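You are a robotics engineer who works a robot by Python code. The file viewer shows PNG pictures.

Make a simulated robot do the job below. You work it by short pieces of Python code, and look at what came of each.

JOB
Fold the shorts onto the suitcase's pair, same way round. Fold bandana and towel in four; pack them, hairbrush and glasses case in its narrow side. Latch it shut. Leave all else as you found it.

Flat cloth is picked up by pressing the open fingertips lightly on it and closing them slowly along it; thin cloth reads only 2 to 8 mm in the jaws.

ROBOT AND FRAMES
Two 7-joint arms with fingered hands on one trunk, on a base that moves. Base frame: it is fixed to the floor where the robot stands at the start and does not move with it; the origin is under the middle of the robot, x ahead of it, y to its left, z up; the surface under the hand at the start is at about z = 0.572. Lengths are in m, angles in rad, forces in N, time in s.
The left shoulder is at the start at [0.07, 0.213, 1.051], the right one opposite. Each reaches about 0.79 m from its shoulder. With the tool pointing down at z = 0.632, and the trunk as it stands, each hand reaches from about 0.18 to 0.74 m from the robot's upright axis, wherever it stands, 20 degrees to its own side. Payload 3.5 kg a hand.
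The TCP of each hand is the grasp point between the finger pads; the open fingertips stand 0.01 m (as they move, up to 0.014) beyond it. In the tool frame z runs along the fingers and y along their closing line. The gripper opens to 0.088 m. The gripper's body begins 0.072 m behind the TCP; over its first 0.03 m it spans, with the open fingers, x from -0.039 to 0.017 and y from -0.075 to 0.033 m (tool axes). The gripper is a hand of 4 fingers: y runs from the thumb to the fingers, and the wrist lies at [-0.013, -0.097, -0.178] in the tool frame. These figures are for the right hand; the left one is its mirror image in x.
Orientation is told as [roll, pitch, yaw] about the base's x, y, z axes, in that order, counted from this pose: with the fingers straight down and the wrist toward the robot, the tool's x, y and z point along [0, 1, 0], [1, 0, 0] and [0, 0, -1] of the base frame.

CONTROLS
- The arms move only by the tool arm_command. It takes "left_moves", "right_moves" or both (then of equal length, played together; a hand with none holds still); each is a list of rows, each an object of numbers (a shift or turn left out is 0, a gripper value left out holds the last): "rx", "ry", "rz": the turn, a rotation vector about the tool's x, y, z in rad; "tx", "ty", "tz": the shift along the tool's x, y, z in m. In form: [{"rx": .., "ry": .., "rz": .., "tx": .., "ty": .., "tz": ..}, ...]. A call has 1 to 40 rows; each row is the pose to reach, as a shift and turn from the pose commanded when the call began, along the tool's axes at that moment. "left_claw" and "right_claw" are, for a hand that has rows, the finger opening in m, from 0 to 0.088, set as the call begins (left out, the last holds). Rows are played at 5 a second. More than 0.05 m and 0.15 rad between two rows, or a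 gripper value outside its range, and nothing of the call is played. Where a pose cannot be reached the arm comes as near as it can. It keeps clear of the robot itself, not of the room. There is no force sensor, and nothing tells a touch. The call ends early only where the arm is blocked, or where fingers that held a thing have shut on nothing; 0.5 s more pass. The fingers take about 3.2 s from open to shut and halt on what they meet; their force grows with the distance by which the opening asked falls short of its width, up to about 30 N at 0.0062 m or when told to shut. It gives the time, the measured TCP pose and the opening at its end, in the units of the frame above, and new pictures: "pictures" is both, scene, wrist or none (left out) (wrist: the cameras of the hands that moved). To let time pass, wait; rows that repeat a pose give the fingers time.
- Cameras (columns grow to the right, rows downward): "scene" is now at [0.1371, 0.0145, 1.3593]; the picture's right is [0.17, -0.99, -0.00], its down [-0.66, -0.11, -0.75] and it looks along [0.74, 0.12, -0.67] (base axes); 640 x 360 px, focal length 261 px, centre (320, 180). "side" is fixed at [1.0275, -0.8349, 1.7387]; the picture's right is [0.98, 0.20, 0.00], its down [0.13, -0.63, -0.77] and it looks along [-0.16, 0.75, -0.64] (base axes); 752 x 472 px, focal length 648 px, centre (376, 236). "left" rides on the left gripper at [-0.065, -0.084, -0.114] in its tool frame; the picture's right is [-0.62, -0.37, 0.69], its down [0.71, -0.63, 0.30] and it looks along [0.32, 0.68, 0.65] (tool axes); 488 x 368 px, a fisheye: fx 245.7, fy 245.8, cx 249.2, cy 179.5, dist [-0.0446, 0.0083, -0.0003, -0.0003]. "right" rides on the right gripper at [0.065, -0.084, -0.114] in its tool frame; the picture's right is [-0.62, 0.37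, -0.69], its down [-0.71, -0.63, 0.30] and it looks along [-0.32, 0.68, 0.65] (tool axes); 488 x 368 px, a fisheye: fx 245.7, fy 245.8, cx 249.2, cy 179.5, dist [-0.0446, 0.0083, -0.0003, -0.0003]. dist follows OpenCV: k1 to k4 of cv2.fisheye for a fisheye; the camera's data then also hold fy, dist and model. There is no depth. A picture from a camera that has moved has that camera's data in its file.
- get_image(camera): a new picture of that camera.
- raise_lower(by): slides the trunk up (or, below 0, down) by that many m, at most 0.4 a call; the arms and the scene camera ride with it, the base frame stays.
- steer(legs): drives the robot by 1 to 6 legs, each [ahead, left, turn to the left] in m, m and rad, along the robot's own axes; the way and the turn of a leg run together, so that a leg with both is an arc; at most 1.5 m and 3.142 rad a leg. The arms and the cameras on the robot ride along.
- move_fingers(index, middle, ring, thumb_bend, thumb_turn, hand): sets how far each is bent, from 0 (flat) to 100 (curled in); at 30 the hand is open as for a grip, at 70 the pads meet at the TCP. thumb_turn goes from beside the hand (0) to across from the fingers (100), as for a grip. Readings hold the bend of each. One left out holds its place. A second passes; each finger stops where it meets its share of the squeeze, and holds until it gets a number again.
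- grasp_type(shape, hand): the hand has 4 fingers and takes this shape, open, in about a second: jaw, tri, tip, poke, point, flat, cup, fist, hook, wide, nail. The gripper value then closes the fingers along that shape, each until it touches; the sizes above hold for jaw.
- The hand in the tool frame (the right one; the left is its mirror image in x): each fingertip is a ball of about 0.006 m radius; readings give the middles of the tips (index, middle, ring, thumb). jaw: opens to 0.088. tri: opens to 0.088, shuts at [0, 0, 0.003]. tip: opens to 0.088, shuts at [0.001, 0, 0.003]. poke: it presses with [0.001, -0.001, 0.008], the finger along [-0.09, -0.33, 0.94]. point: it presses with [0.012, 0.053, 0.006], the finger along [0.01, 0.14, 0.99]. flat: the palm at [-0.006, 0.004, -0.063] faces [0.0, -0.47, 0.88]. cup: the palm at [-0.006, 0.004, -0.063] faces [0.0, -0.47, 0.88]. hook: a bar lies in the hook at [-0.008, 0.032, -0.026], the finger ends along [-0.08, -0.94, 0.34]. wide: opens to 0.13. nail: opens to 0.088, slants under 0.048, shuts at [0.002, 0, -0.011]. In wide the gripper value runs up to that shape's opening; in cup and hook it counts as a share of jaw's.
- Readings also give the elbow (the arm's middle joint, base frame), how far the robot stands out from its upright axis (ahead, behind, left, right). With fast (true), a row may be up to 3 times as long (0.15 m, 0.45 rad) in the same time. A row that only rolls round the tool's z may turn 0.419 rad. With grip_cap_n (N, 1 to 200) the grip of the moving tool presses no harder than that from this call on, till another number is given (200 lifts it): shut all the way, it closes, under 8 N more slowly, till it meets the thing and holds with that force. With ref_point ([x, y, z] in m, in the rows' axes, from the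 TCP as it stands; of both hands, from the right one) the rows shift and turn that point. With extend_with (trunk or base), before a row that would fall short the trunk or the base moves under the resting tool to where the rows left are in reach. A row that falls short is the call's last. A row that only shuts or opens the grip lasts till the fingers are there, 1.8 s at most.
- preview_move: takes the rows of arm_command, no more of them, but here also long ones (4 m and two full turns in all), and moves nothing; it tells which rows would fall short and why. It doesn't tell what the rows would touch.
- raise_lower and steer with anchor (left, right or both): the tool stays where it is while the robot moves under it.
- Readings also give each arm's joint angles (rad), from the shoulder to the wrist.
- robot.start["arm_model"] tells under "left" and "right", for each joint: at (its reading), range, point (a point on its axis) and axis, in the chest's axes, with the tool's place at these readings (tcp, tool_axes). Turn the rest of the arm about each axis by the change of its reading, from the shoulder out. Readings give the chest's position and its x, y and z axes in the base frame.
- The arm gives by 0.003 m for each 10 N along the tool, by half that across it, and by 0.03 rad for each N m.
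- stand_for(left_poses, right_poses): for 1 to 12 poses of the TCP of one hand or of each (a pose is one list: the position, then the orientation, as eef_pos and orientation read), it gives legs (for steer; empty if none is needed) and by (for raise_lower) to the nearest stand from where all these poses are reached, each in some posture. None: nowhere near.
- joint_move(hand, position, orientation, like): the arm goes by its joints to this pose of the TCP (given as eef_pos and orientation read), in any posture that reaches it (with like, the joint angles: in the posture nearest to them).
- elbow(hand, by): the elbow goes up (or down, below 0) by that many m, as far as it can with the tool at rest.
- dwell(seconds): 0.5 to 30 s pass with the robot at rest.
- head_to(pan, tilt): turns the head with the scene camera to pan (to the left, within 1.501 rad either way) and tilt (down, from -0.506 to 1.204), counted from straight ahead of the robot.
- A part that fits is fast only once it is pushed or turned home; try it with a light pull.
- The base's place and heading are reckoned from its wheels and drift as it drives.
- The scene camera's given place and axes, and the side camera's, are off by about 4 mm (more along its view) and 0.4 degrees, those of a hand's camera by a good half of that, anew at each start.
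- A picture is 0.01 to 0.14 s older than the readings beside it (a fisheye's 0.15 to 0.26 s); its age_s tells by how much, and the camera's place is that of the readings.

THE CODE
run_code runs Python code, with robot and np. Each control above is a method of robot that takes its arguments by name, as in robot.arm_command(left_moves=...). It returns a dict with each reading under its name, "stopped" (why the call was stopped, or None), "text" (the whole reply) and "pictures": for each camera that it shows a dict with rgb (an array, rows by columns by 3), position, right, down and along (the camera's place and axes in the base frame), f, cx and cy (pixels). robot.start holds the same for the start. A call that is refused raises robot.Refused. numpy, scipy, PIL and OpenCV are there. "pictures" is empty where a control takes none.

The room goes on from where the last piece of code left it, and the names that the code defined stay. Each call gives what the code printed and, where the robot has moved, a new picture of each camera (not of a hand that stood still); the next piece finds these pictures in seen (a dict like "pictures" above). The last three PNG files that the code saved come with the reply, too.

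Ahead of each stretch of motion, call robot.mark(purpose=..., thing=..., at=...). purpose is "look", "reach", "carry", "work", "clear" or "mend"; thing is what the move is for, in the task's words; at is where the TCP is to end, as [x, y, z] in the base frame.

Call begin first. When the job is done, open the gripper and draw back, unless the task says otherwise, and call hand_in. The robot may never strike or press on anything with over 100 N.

Request:
begin()

```text
The code runs in /workdir/runs/start0.
t: 0.0
left_eef_pos: [0.4485, 0.2298, 0.9333]
left_orientation: [0.007, -0.003, 0.003]
left_opening: 0.0877
left_shape: jaw
left_bend: [30.0, 30.0, 30.0, 30.0, 97.0]
left_fingertips: [[-0.0046, 0.049, 0.0019], [0.0089, 0.0502, 0.0038], [0.0234, 0.0498, -0.0001], [-0.0002, -0.0495, 0.001]]
left_joint angles: [2.651, 0.846, 0.759, 2.307, 1.035, 0.098, -0.253]
left_elbow: [0.1881, 0.421, 1.227]
right_eef_pos: [0.5091, -0.2003, 0.9612]
right_orientation: [0.005, 0.004, 0.003]
right_opening: 0.0877
right_shape: jaw
right_bend: [30.0, 30.0, 30.0, 30.0, 97.0]
right_fingertips: [[0.0045, 0.0487, 0.0026], [-0.0086, 0.0505, 0.0027], [-0.0228, 0.05, -0.0001], [0.0004, -0.0503, 0.0]]
right_joint angles: [2.627, 0.609, 0.696, 2.03, 0.864, -0.049, -0.283]
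right_elbow: [0.2139, -0.3658, 1.26]
trunk travel left (down, up): [-0.615, 0.225]
robot x, y, heading: [-0.0046, -0.0022, -0.001]
stands out: [0.57, 0.26, 0.5, 0.44]
chest position: [0.0026, 0.0004, 1.0514]
chest axes: [[1.0, 0.0, -0.0026], [0.0, 1.0, -0.0002], [0.0026, 0.0002, 1.0]]
head pan, tilt: [0.168, 0.726]
at 0 s; pictures: scene, right, left, side
```

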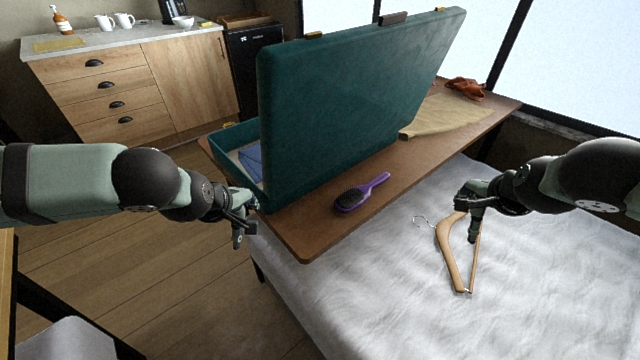

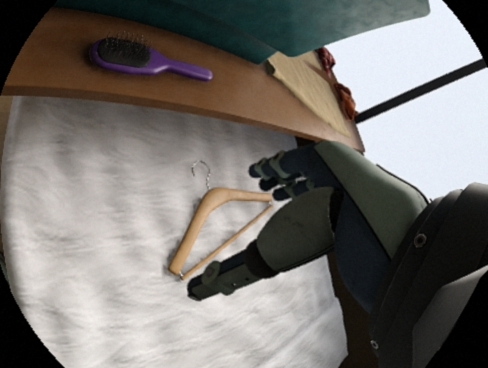

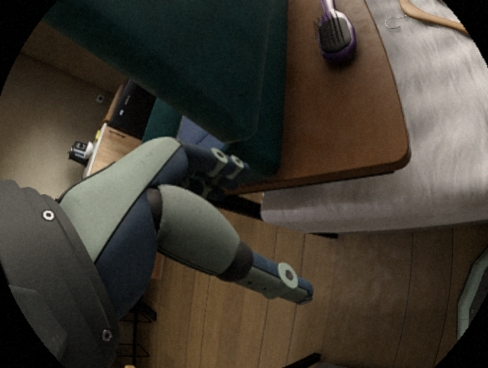

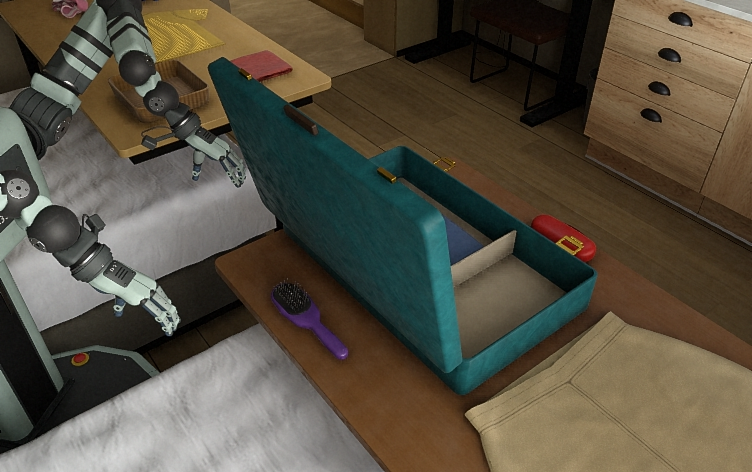

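```python
import os, json
from PIL import Image
print(os.getcwd(), os.listdir('.'))
print(robot.start.keys())
for k,v in robot.start.items():
    if k not in ('pictures','text'): print(k, v)
for k,p in robot.start['pictures'].items():
    print(k, {a:b for a,b in p.items() if a!='rgb'})
def save(p,name,box=None,s=2):
    im=Image.fromarray(p['rgb'] if isinstance(p,dict) else p)
    if box: im=im.crop(box)
    im=im.resize((int(im.width*s),int(im.height*s)),Image.LANCZOS); im.save(name)
P0=robot.start['pictures']
save(P0['side'],'a.png',s=2); save(P0['scene'],'b.png',s=2.4)
print([m for m in dir(robot) if not m.startswith('_')])
```

```text
/workdir/runs/start0 ['now.json', '.link', '.new', '.mark', '.shown', 'printed.txt', 'pics']
dict_keys(['stopped', 'text', 't', 'left_eef_pos', 'left_orientation', 'left_opening', 'left_shape', 'left_bend', 'left_fingertips', 'left_joint angles', 'left_elbow', 'right_eef_pos', 'right_orientation', 'right_opening', 'right_shape', 'right_bend', 'right_fingertips', 'right_joint angles', 'right_elbow', 'trunk travel left (down, up)', 'robot x, y, heading', 'stands out', 'chest position', 'chest axes', 'head pan, tilt', 'pictures', 'arm_model'])
stopped None
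t 0.0
left_eef_pos [0.4485, 0.2298, 0.9333]
left_orientation [0.007, -0.003, 0.003]
left_opening 0.0877
left_shape jaw
left_bend [30.0, 30.0, 30.0, 30.0, 97.0]
left_fingertips [[-0.0046, 0.049, 0.0019], [0.0089, 0.0502, 0.0038], [0.0234, 0.0498, -0.0001], [-0.0002, -0.0495, 0.001]]
left_joint angles [2.651, 0.846, 0.759, 2.307, 1.035, 0.098, -0.253]
left_elbow [0.1881, 0.421, 1.227]
right_eef_pos [0.5091, -0.2003, 0.9612]
right_orientation [0.005, 0.004, 0.003]
right_opening 0.0877
right_shape jaw
right_bend [30.0, 30.0, 30.0, 30.0, 97.0]
right_fingertips [[0.0045, 0.0487, 0.0026], [-0.0086, 0.0505, 0.0027], [-0.0228, 0.05, -0.0001], [0.0004, -0.0503, 0.0]]
right_joint angles [2.627, 0.609, 0.696, 2.03, 0.864, -0.049, -0.283]
right_elbow [0.2139, -0.3658, 1.26]
trunk travel left (down, up) [-0.615, 0.225]
robot x, y, heading [-0.0046, -0.0022, -0.001]
stands out [0.57, 0.26, 0.5, 0.44]
chest position [0.0026, 0.0004, 1.0514]
chest axes [[1.0, 0.0, -0.0026], [0.0, 1.0, -0.0002], [0.0026, 0.0002, 1.0]]
head pan, tilt [0.168, 0.726]
arm_model {'left': {'at': [2.65116, 0.84701, 0.75887, 2.3075, 1.03463, 0.09721, -0.25325], 'range': [[-1.15192, 2.96706], [-0.40143, 2.56563], [-2.56563, 2.56563], [0.03491, 2.51327], [-1.46608, 1.46608], [-2.00713, 2.00713], [-3.00197, 3.00197]], 'point': [[0.0672, 0.1452, 0.0004], [0.0672, 0.2126, 0.0004], [0.0947, 0.279, 0.0522], [0.1844, 0.4206, 0.1764], [0.3068, 0.2414, 0.1229], [0.3452, 0.2402, 0.0617], [0.3787, 0.2407, 0.018]], 'axis': [[0.0, -1.0, -0.0002], [-0.8833, -0.0001, 0.4687], [-0.3104, -0.7492, -0.5851], [0.3529, 0.4807, -0.8027], [0.823, 0.2488, 0.5107], [0.2025, -0.9684, 0.1454], [-0.6082, -0.008, 0.7937]], 'slides': [False, False, False, False, False, False, False], 'tcp': [0.4436, 0.2293, -0.1155], 'tool_axes': [[-0.0037, 1.0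, 0.0072], [1.0, 0.0036, 0.0081], [0.008, 0.0072, -0.9999]]}, 'right': {'at': [2.62655, 0.60895, 0.69639, 2.03069, 0.86359, -0.04922, -0.28292], 'range': [[-1.15192, 2.96706], [-0.40143, 2.56563], [-2.56563, 2.56563], [0.03491, 2.51327], [-1.46608, 1.46608], [-2.00713, 2.00713], [-3.00197, 3.00197]], 'point': [[0.0672, -0.1456, 0.0003], [0.0672, -0.2131, 0.0003], [0.1028, -0.2638, 0.0636], [0.2105, -0.3667, 0.2096], [0.3607, -0.2141, 0.1459], [0.407, -0.2146, 0.0903], [0.4401, -0.2142, 0.0464]], 'axis': [[0.0, -1.0, -0.0002], [0.8716, 0.0001, -0.4903], [0.4022, -0.5721, 0.7148], [-0.344, 0.6291, 0.697], [-0.737, 0.2791, -0.6156], [-0.2188, -0.9602, -0.1735], [0.6025, 0.0068, -0.7981]], 'slides': [False, False, False, False, False, False, False], 'tcp': [0.5039, -0.2006, -0.0873], 'tool_axes': [[-0.0041, 1.0, 0.0055], [1.0, 0.0041, 0.0009], [0.0009, 0.0055, -1.0]]}}
scene {'position': array([0.1371, 0.0145, 1.3593]), 'right': array([ 1.671e-01, -9.859e-01, -2.000e-04]), 'down': array([-0.6567, -0.1111, -0.7459]), 'along': array([ 0.7354,  0.1248, -0.6661]), 'f': 261.1, 'cx': 320.0, 'cy': 180.0, 'age_s': 0.034}
right {'position': array([ 0.4253, -0.1359,  1.0751]), 'right': array([ 0.3732, -0.6225,  0.6879]), 'down': array([-0.6283, -0.7151, -0.3063]), 'along': array([ 0.6827, -0.3179, -0.658 ]), 'f': 245.7, 'cx': 249.2, 'cy': 179.5, 'fy': 245.8, 'dist': array([-0.0446,  0.0083, -0.0003, -0.0003]), 'model': 'fisheye', 'age_s': 0.174}
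left {'position': array([0.3651, 0.1627, 1.0452]), 'right': array([-0.3636, -0.6158, -0.6989]), 'down': array([-0.6314,  0.7146, -0.3012]), 'along': array([ 0.685 ,  0.3318, -0.6486]), 'f': 245.7, 'cx': 249.2, 'cy': 179.5, 'fy': 245.8, 'dist': array([-0.0446,  0.0083, -0.0003, -0.0003]), 'model': 'fisheye', 'age_s': 0.234}
side {'position': array([ 1.0275, -0.8349,  1.7387]), 'right': array([0.9789, 0.2043, 0.    ]), 'down': array([ 0.131 , -0.6278, -0.7672]), 'along': array([-0.1567,  0.7511, -0.6414]), 'f': 648.4, 'cx': 376.0, 'cy': 236.0, 'age_s': 0.059}
['Refused', 'start']
at 0 s; pictures: a.png, b.png
```

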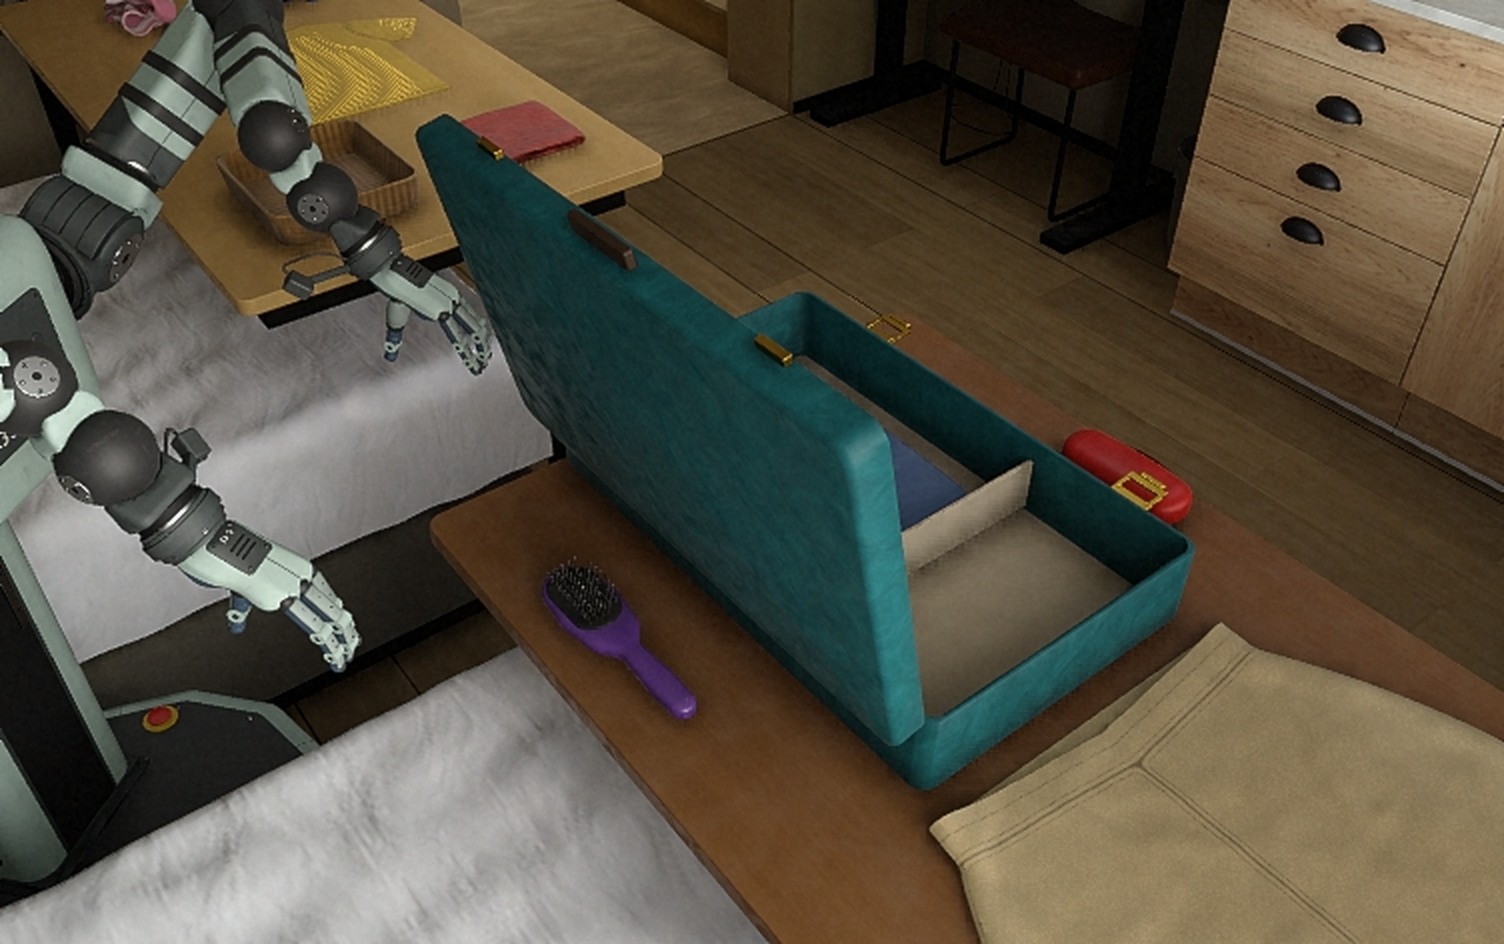

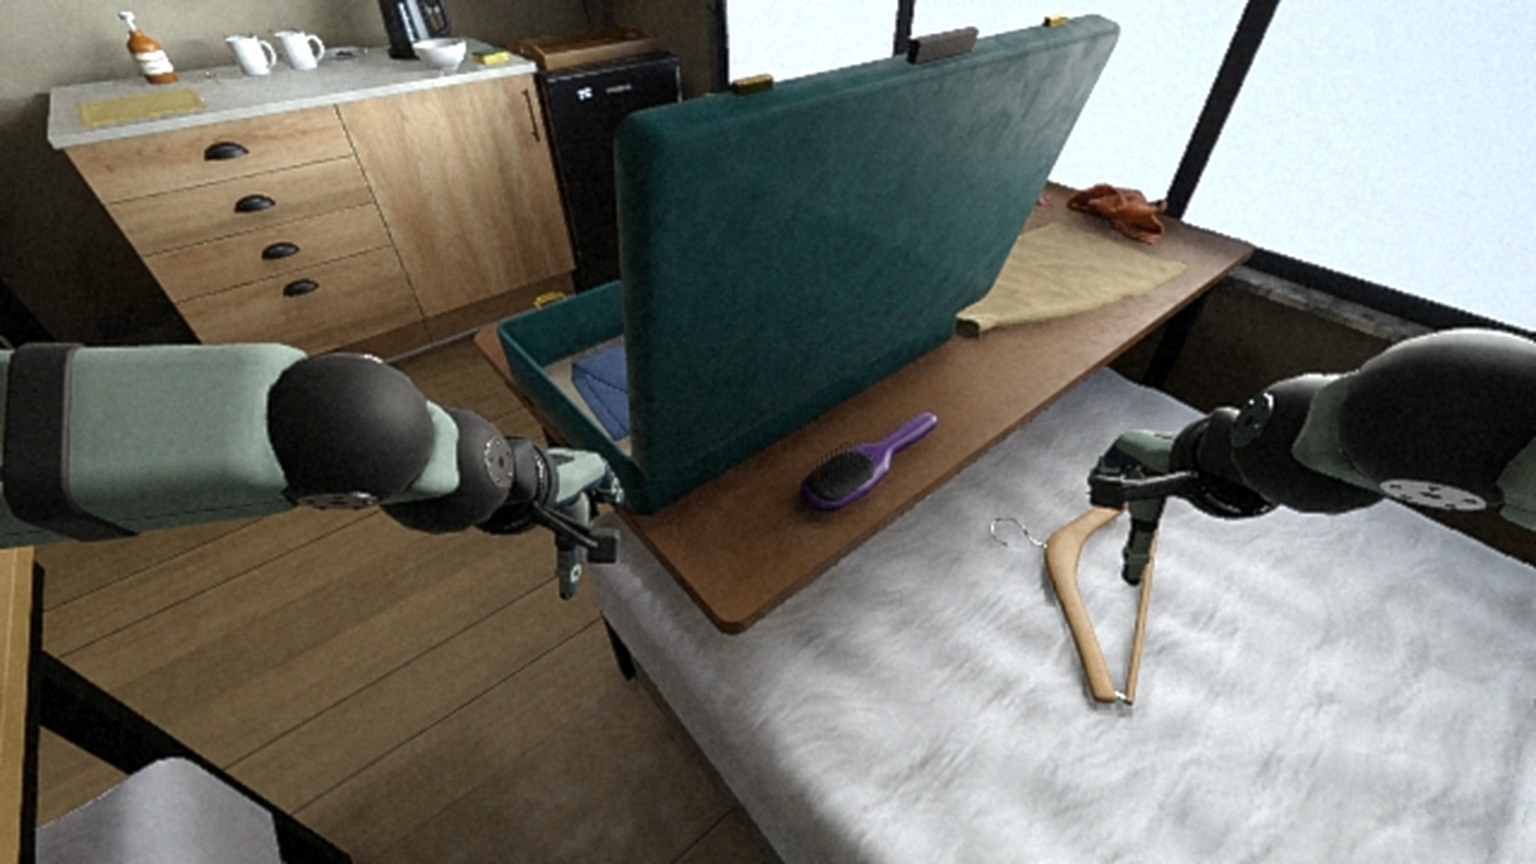

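```python
import cv2
from scipy.spatial.transform import Rotation as Rot
np.set_printoptions(precision=4,suppress=True,linewidth=160)
def ray(p,u,v):
    if p.get('model')=='fisheye':
        K=np.array([[p['f'],0,p['cx']],[0,p['fy'],p['cy']],[0,0,1]])
        xd=(u-p['cx'])/p['f']; yd=(v-p['cy'])/p['fy']; td=np.hypot(xd,yd); k=p['dist']; t=td
        for _ in range(20): t=td/(1+k[0]*t**2+k[1]*t**4+k[2]*t**6+k[3]*t**8)
        s=np.sin(t)/max(td,1e-9); d=xd*s*np.array(p['right'])+yd*s*np.array(p['down'])+np.cos(t)*np.array(p['along'])
    else:
        d=(u-p['cx'])/p['f']*np.array(p['right'])+(v-p['cy'])/p['f']*np.array(p['down'])+np.array(p['along'])
    return np.array(p['position']),d/np.linalg.norm(d)
def onz(p,u,v,z):
    o,d=ray(p,u,v); return o+d*(z-o[2])/d[2]
def proj(p,X):
    X=np.atleast_2d(X)-np.array(p['position'])
    x=X@np.array(p['right']);y=X@np.array(p['down']);z=X@np.array(p['along'])
    if p.get('model')=='fisheye':
        r=np.hypot(x,y);t=np.arctan2(r,z);k=p['dist'];td=t*(1+k[0]*t**2+k[1]*t**4+k[2]*t**6+k[3]*t**8)
        return np.c_[p['cx']+p['f']*td*x/np.maximum(r,1e-9),p['cy']+p['fy']*td*y/np.maximum(r,1e-9)].squeeze()
    return np.c_[p['cx']+p['f']*x/z,p['cy']+p['f']*y/z].squeeze()
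def tri(*obs):
    A=np.zeros((3,3));b=np.zeros(3);R=[]
    for p,u,v in obs:
        o,d=ray(p,u,v);M=np.eye(3)-np.outer(d,d);A+=M;b+=M@o;R.append((o,M))
    X=np.linalg.solve(A,b)
    return X,np.round([np.linalg.norm(M@(X-o)) for o,M in R],4)
sc,sd=P0['scene'],P0['side']
for n,a,b in [('table corner',(727,630),(430,525)),('brush tip',(934,418),(690,712)),('latchA lid',(753,83),(490,148)),('latchB lid',(1055,20),(773,349)),('handle',(944,42),(603,238)),('loopA',(549,298),(889,327)),('case corner',(500,326),(803,293)),('shorts corner',(958,316),(932,828))]:
    print(n,*tri((sc,a[0]/2.4,a[1]/2.4),(sd,b[0]/2,b[1]/2)))
robot.mark(purpose='look',thing='bandana and towel',at=[0.4485,0.2298,0.9333])
r=robot.head_to(pan=1.35,tilt=0.6); H1=r['pictures']['scene']; save(H1,'a.png',s=2.4); print(r['text'])
```

```text
table corner [0.4683 0.1155 0.7867] [0.0038 0.0038]
brush tip [ 0.8135 -0.0968  0.8092] [0.0033 0.0033]
latchA lid [0.6079 0.1046 1.2515] [0.0003 0.0003]
latchB lid [ 0.8964 -0.14    1.2525] [0.0006 0.0006]
handle [ 0.7465 -0.0279  1.256 ] [0. 0.]
loopA [0.9216 0.4865 0.8707] [0.0027 0.0027]
case corner [0.8114 0.5063 0.8896] [0. 0.]
shorts corner [ 1.052  -0.1549  0.8128] [0.0182 0.0182]
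t: 1.8
left_eef_pos: [0.4486, 0.2299, 0.9336]
left_orientation: [0.007, -0.002, 0.003]
left_opening: 0.0877
left_shape: jaw
left_bend: [30.0, 30.0, 30.0, 30.0, 97.0]
left_fingertips: [[-0.0046, 0.049, 0.0019], [0.0089, 0.0502, 0.0038], [0.0234, 0.0498, -0.0001], [-0.0002, -0.0495, 0.001]]
left_joint angles: [2.651, 0.846, 0.759, 2.306, 1.035, 0.094, -0.255]
left_elbow: [0.1881, 0.421, 1.227]
right_eef_pos: [0.5092, -0.2002, 0.9615]
right_orientation: [0.005, 0.005, 0.003]
right_opening: 0.0877
right_shape: jaw
right_bend: [30.0, 30.0, 30.0, 30.0, 97.0]
right_fingertips: [[0.0045, 0.0487, 0.0026], [-0.0086, 0.0505, 0.0027], [-0.0228, 0.05, -0.0001], [0.0004, -0.0503, 0.0]]
right_joint angles: [2.627, 0.607, 0.696, 2.028, 0.864, -0.052, -0.283]
right_elbow: [0.2139, -0.366, 1.2612]
trunk travel left (down, up): [-0.615, 0.225]
robot x, y, heading: [-0.0046, -0.0022, -0.001]
stands out: [0.57, 0.26, 0.5, 0.44]
chest position: [0.0026, 0.0004, 1.0514]
chest axes: [[1.0, 0.0, -0.0026], [0.0, 1.0, -0.0003], [0.0026, 0.0003, 1.0]]
head pan, tilt: [1.349, 0.6]
at 2 s; pictures: scene, side, a.png
```

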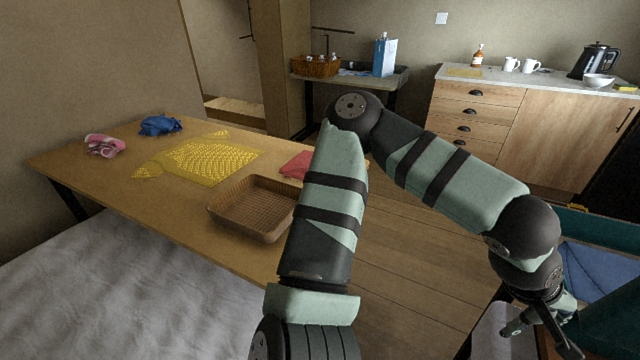

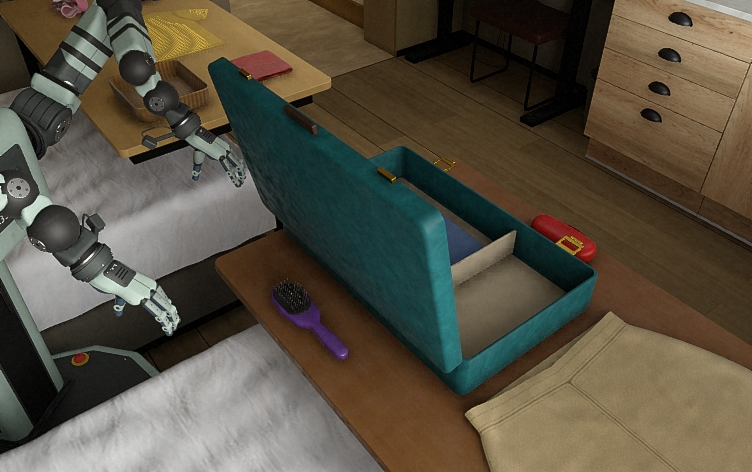

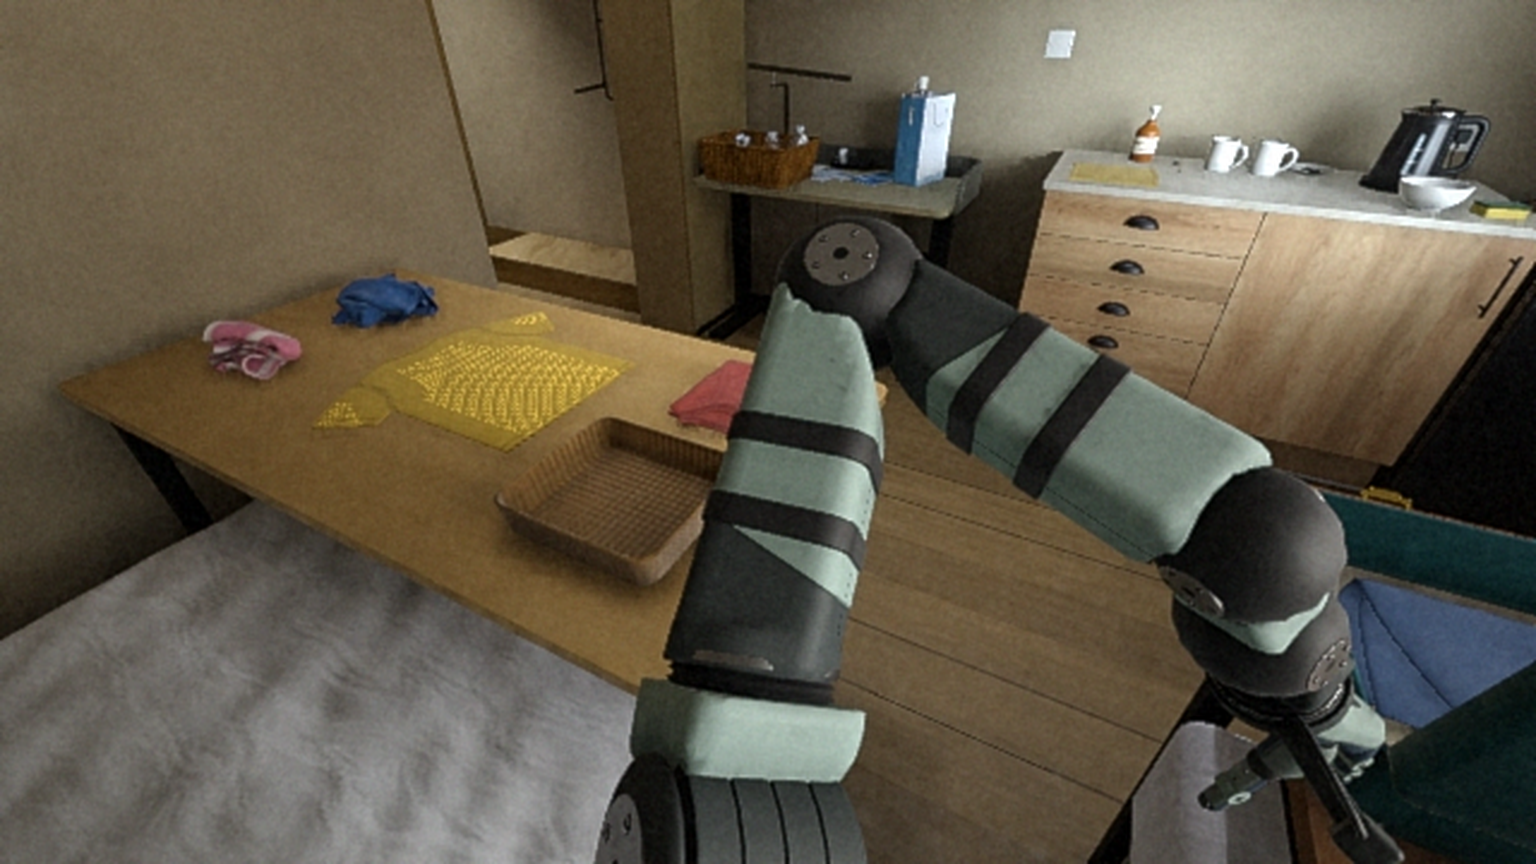

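```python
robot.mark(purpose='look',thing='shorts, bandana and towel',at=[0.4485,0.2298,0.9333])
r=robot.head_to(pan=-0.35,tilt=0.45); H2=r['pictures']['scene']; save(H2,'a.png',s=2.4)
save(H1,'b.png',box=(60,100,340,230),s=5)
save(H2,'c.png',box=(200,100,420,230),s=6)
```

```text
at 4 s; pictures: scene, side, a.png, b.png, c.png
```

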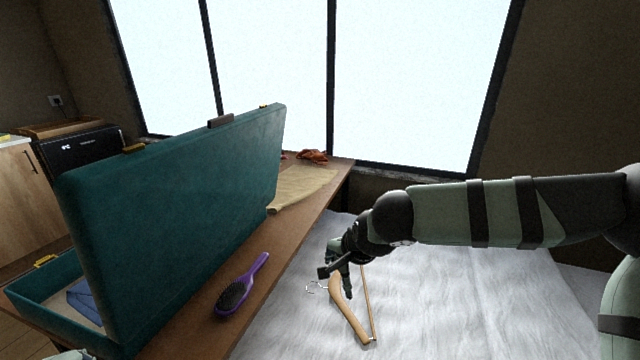

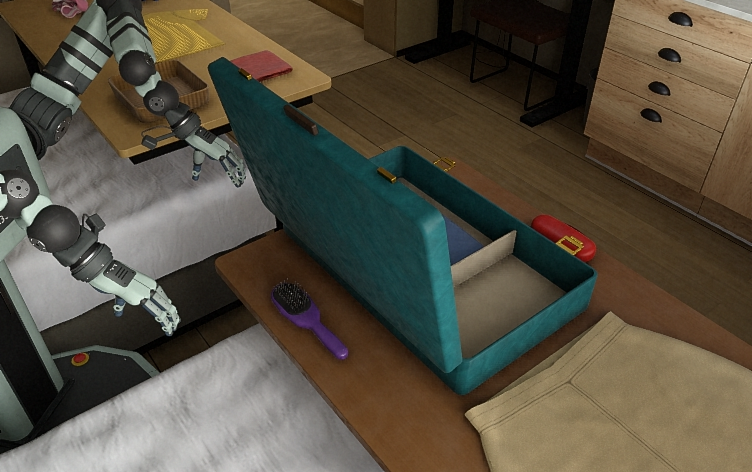

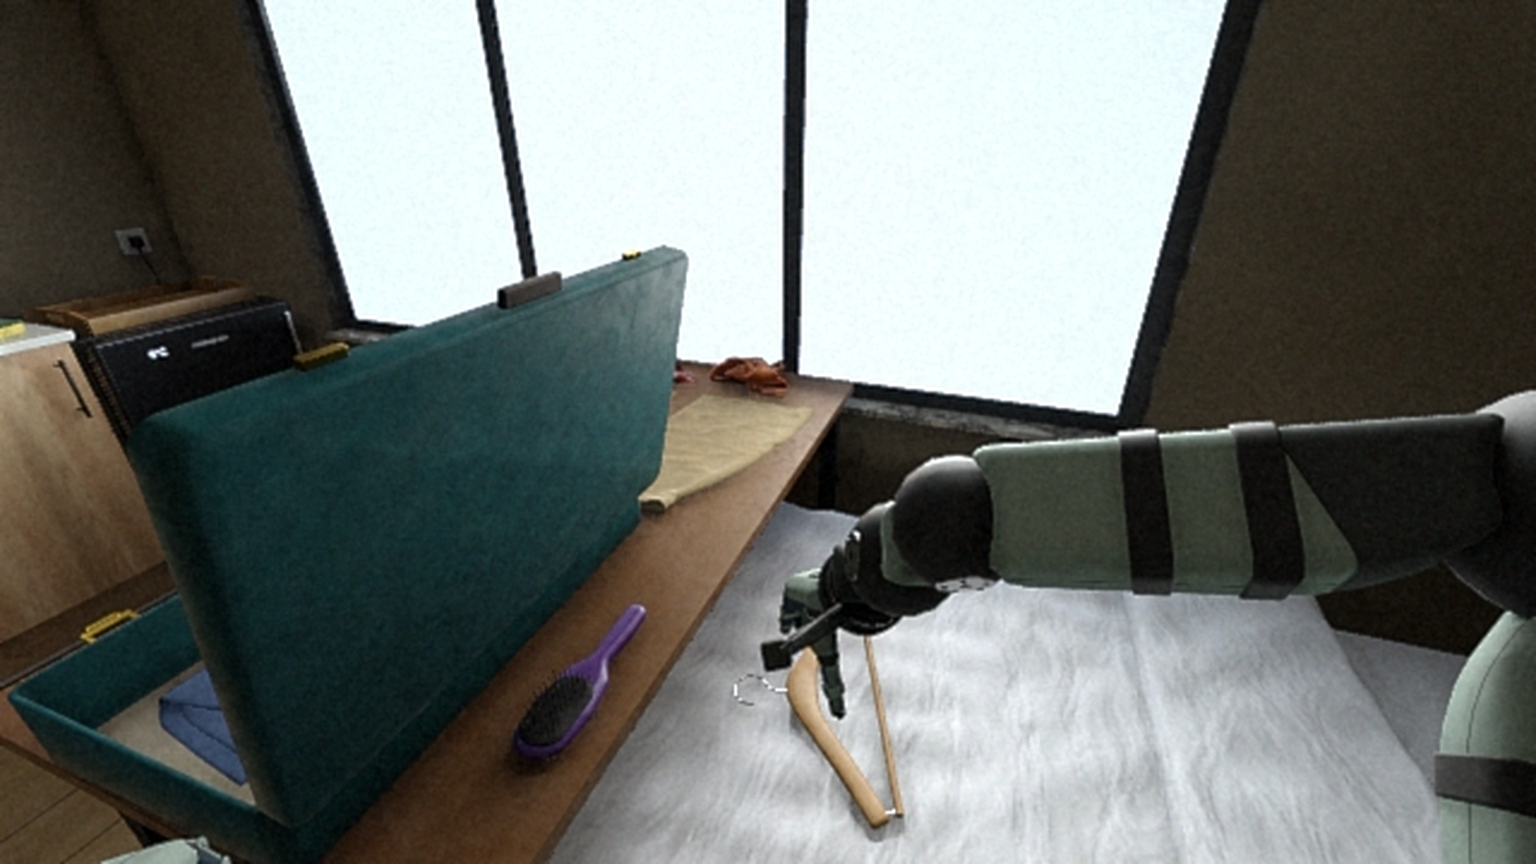

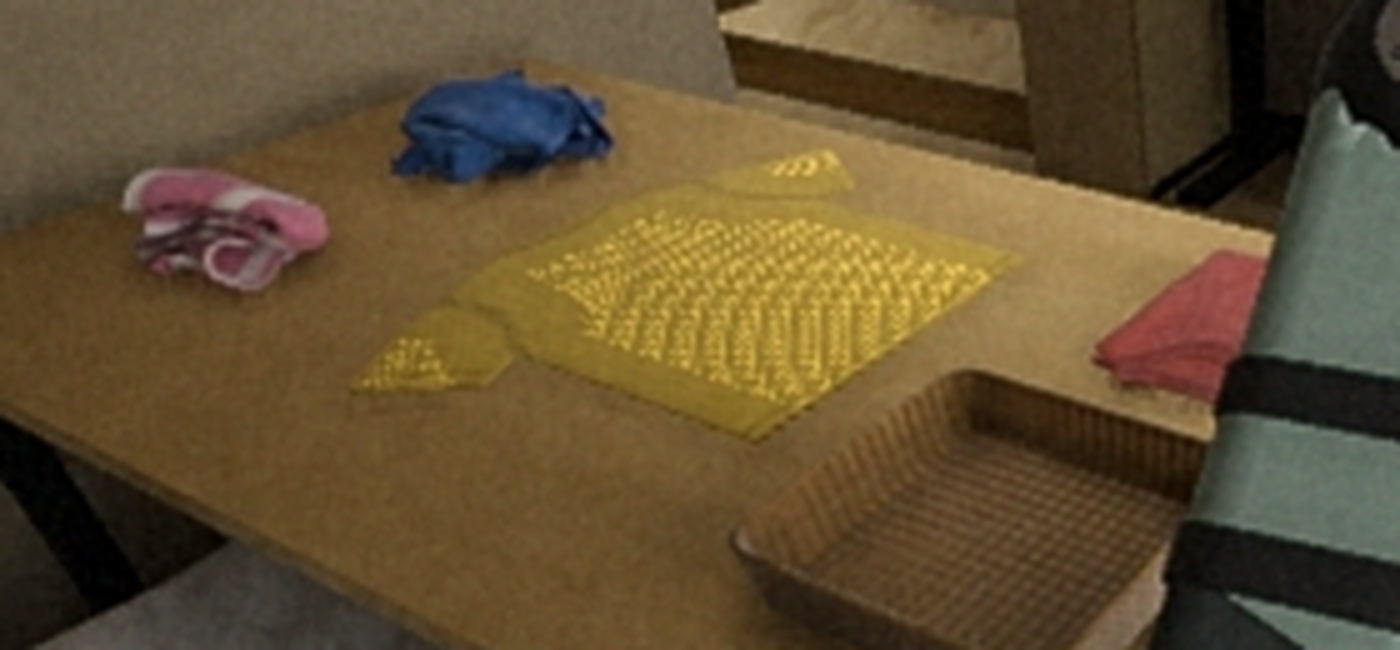

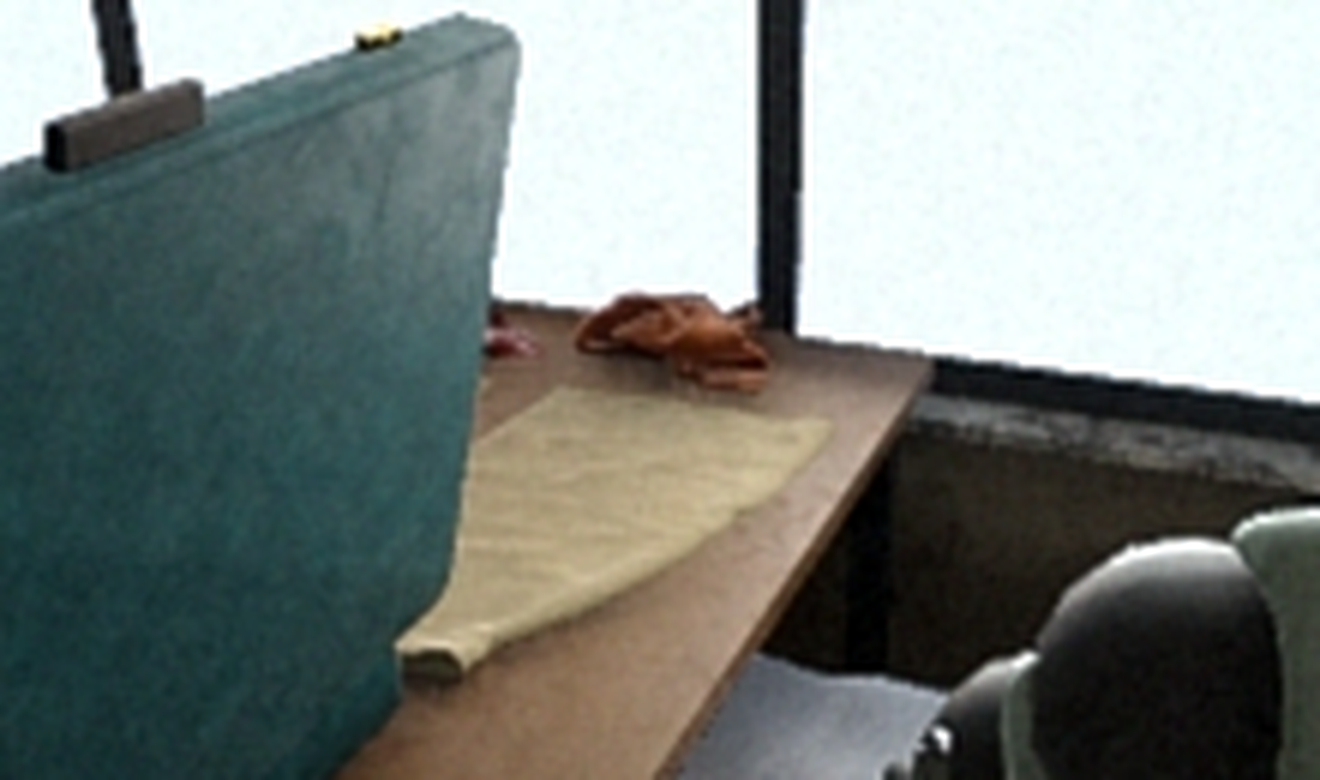

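```python
th=np.radians(-40.3)
U=np.array([np.cos(th),np.sin(th),0]);V=np.array([-np.sin(th),np.cos(th),0]);Z=np.array([0,0,1.])
def W(u,v,z): return u*U+v*V+z*Z
def uv(X): X=np.array(X); return np.array([X@U,X@V,X[2]])
from PIL import ImageDraw
def ortho(p,z,ur,vr,res=0.002,name=None,grid=0.1,flip=False):
    us=np.arange(ur[0],ur[1],res);vs=np.arange(vr[1],vr[0],-res)
    if flip: us=us[::-1]; vs=vs[::-1]
    uu,vv=np.meshgrid(us,vs);X=uu.reshape(-1,1)*U+vv.reshape(-1,1)*V+z*Z
    px=proj(p,X); bad=((X-p['position'])@np.array(p['along']))<0.02; px[bad]=-10
    im=cv2.remap(p['rgb'],px[:,0].reshape(uu.shape).astype('f4'),px[:,1].reshape(uu.shape).astype('f4'),cv2.INTER_CUBIC)
    I=Image.fromarray(im)
    if grid:
        d=ImageDraw.Draw(I,'RGBA')
        for g in np.arange(np.ceil(ur[0]/grid)*grid,ur[1],grid):
            x=np.argmin(abs(us-g)); d.line([(x,0),(x,I.height)],fill=(255,255,255,60)); d.text((x+2,2),'%.2f'%g,fill=(255,255,0,255))
        for g in np.arange(np.ceil(vr[0]/grid)*grid,vr[1],grid):
            y=np.argmin(abs(vs-g)); d.line([(0,y),(I.width,y)],fill=(255,255,255,60)); d.text((2,y+2),'%.2f'%g,fill=(0,255,255,255))
    if name: I.save(name)
    return I
ortho(sd,0.795,(-1.8,1.6),(0,1.5),0.0025,'a.png')
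ortho(sc,0.795,(-0.6,2.6),(0,1.5),0.0025,'b.png')
ortho(H1,0.795,(-2.2,0.6),(0,1.5),0.0025,'c.png')
for n,p,a in [('cab floor L',sd,(1172/2,312/2)),('cab floor R',sd,(1500/2,495/2)),('desk foot',sd,(1045/2,245/2)),('desk foot2',sd,(815/2,120/2)),('wall col',sd,(790/2,110/2)),('bed leg',sc,(630/2.4,678/2.4)),('cab floor sc',sc,(430/2.4,345/2.4))]:
    print(n,uv(onz(p,*a,0)))
```

```text
cab floor L [-0.167   2.4944  0.    ]
cab floor R [0.6814 2.4688 0.    ]
desk foot [-0.5795  2.4921  0.    ]
desk foot2 [-1.5376  2.5036  0.    ]
wall col [-1.6413  2.4884  0.    ]
bed leg [0.2982 0.8264 0.    ]
cab floor sc [0.4022 2.4896 0.    ]
at 4 s; pictures: a.png, b.png, c.png
```

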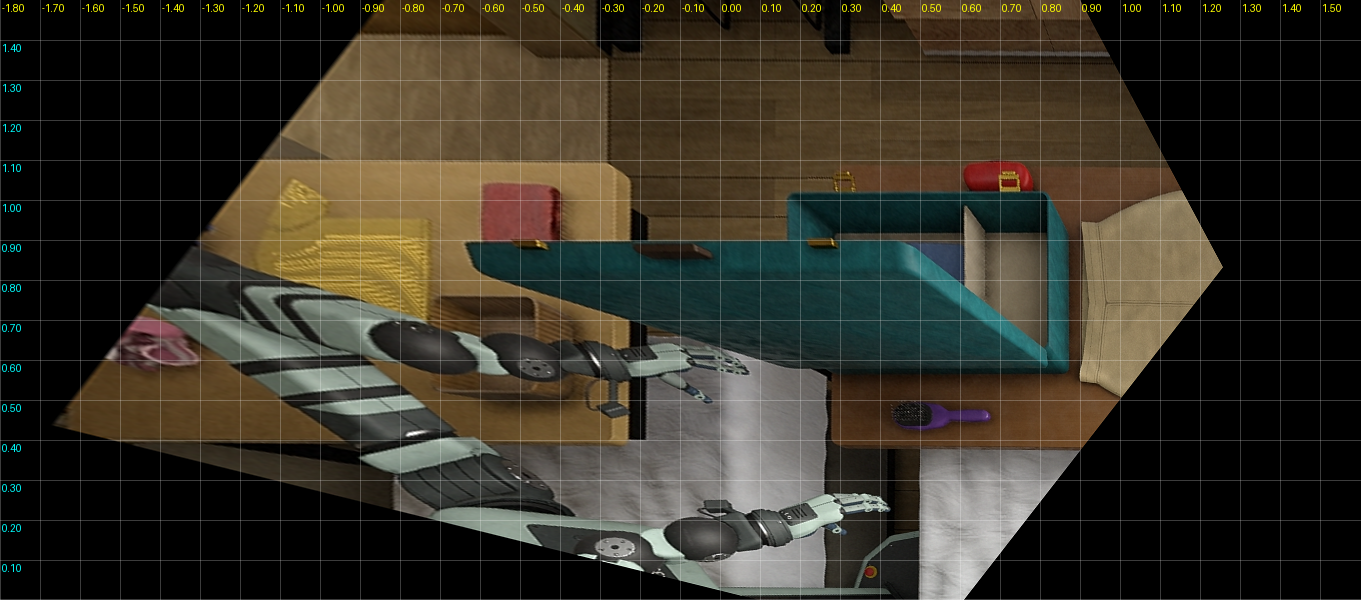

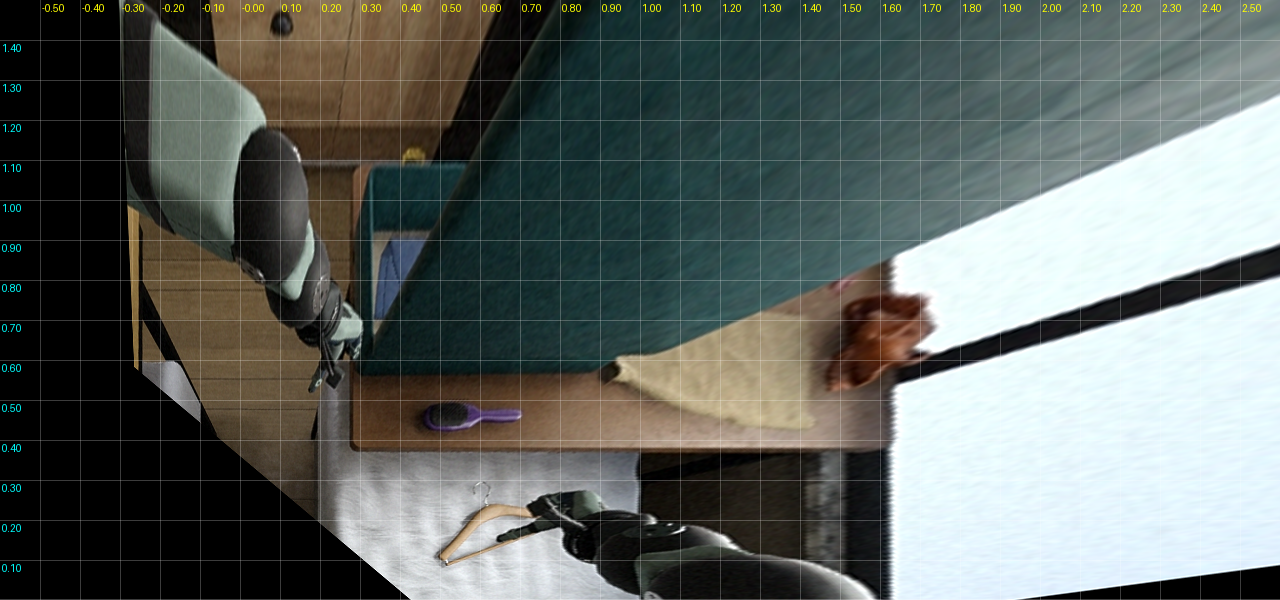

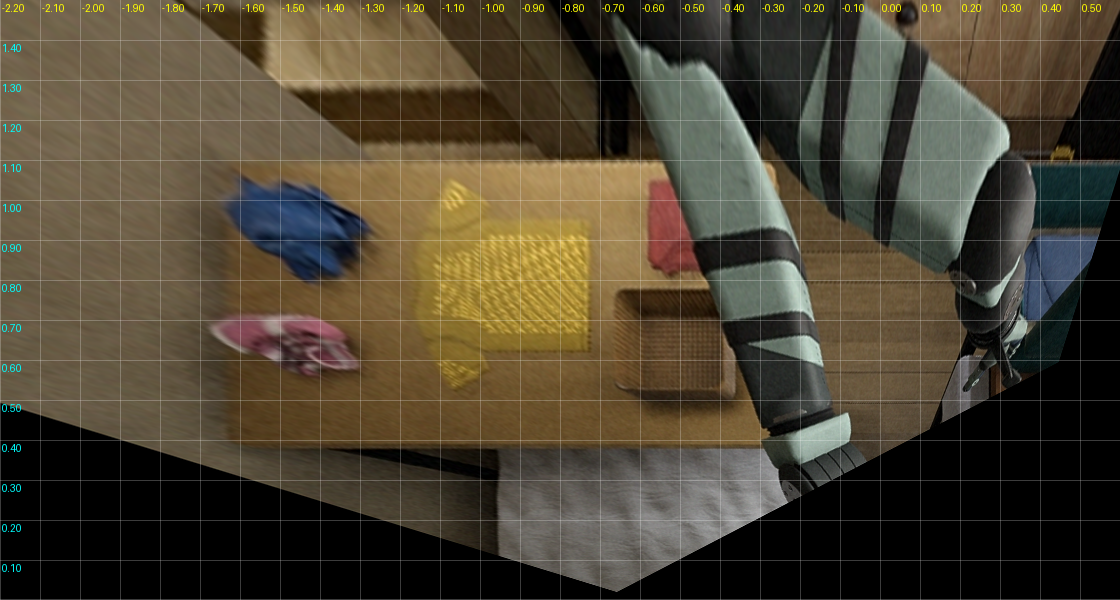

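```python
robot.mark(purpose='look',thing='aisle between the tables',at=[0.4485,0.2298,0.9333])
r=robot.head_to(pan=0.85,tilt=1.15); H3=r['pictures']['scene']; save(H3,'a.png',s=2.4)
print({a:b for a,b in H3.items() if a!='rgb'})
for n,a,b in [('T2 corner',(886,385),(660,160)),('basket c',(603,418),(358,122)),('shirt hem',(633,362),(447,87)),('red',(733,360),(535,101))]:
    X,e=tri((H1,a[0]/2.4,a[1]/2.4),(sd,b[0]/2,b[1]/2)); print(n,uv(X),e)
save(sd,'b.png',box=(0,200,320,472),s=4)
```

```text
{'position': array([0.0931, 0.0454, 1.3282]), 'right': array([ 0.7505, -0.6608, -0.0018]), 'down': array([-0.6042, -0.6851, -0.4068]), 'along': array([ 0.2676,  0.3064, -0.9135]), 'f': 261.1, 'cx': 320.0, 'cy': 180.0, 'age_s': 0.038}
T2 corner [-0.2667  1.0816  0.7979] [0.0019 0.0019]
basket c [-0.6237  0.7358  0.8255] [0.0025 0.0025]
shirt hem [-0.7336  0.9491  0.7943] [0.001 0.001]
red [-0.5507  1.0215  0.8109] [0.0006 0.0006]
at 6 s; pictures: scene, side, a.png, b.png
```

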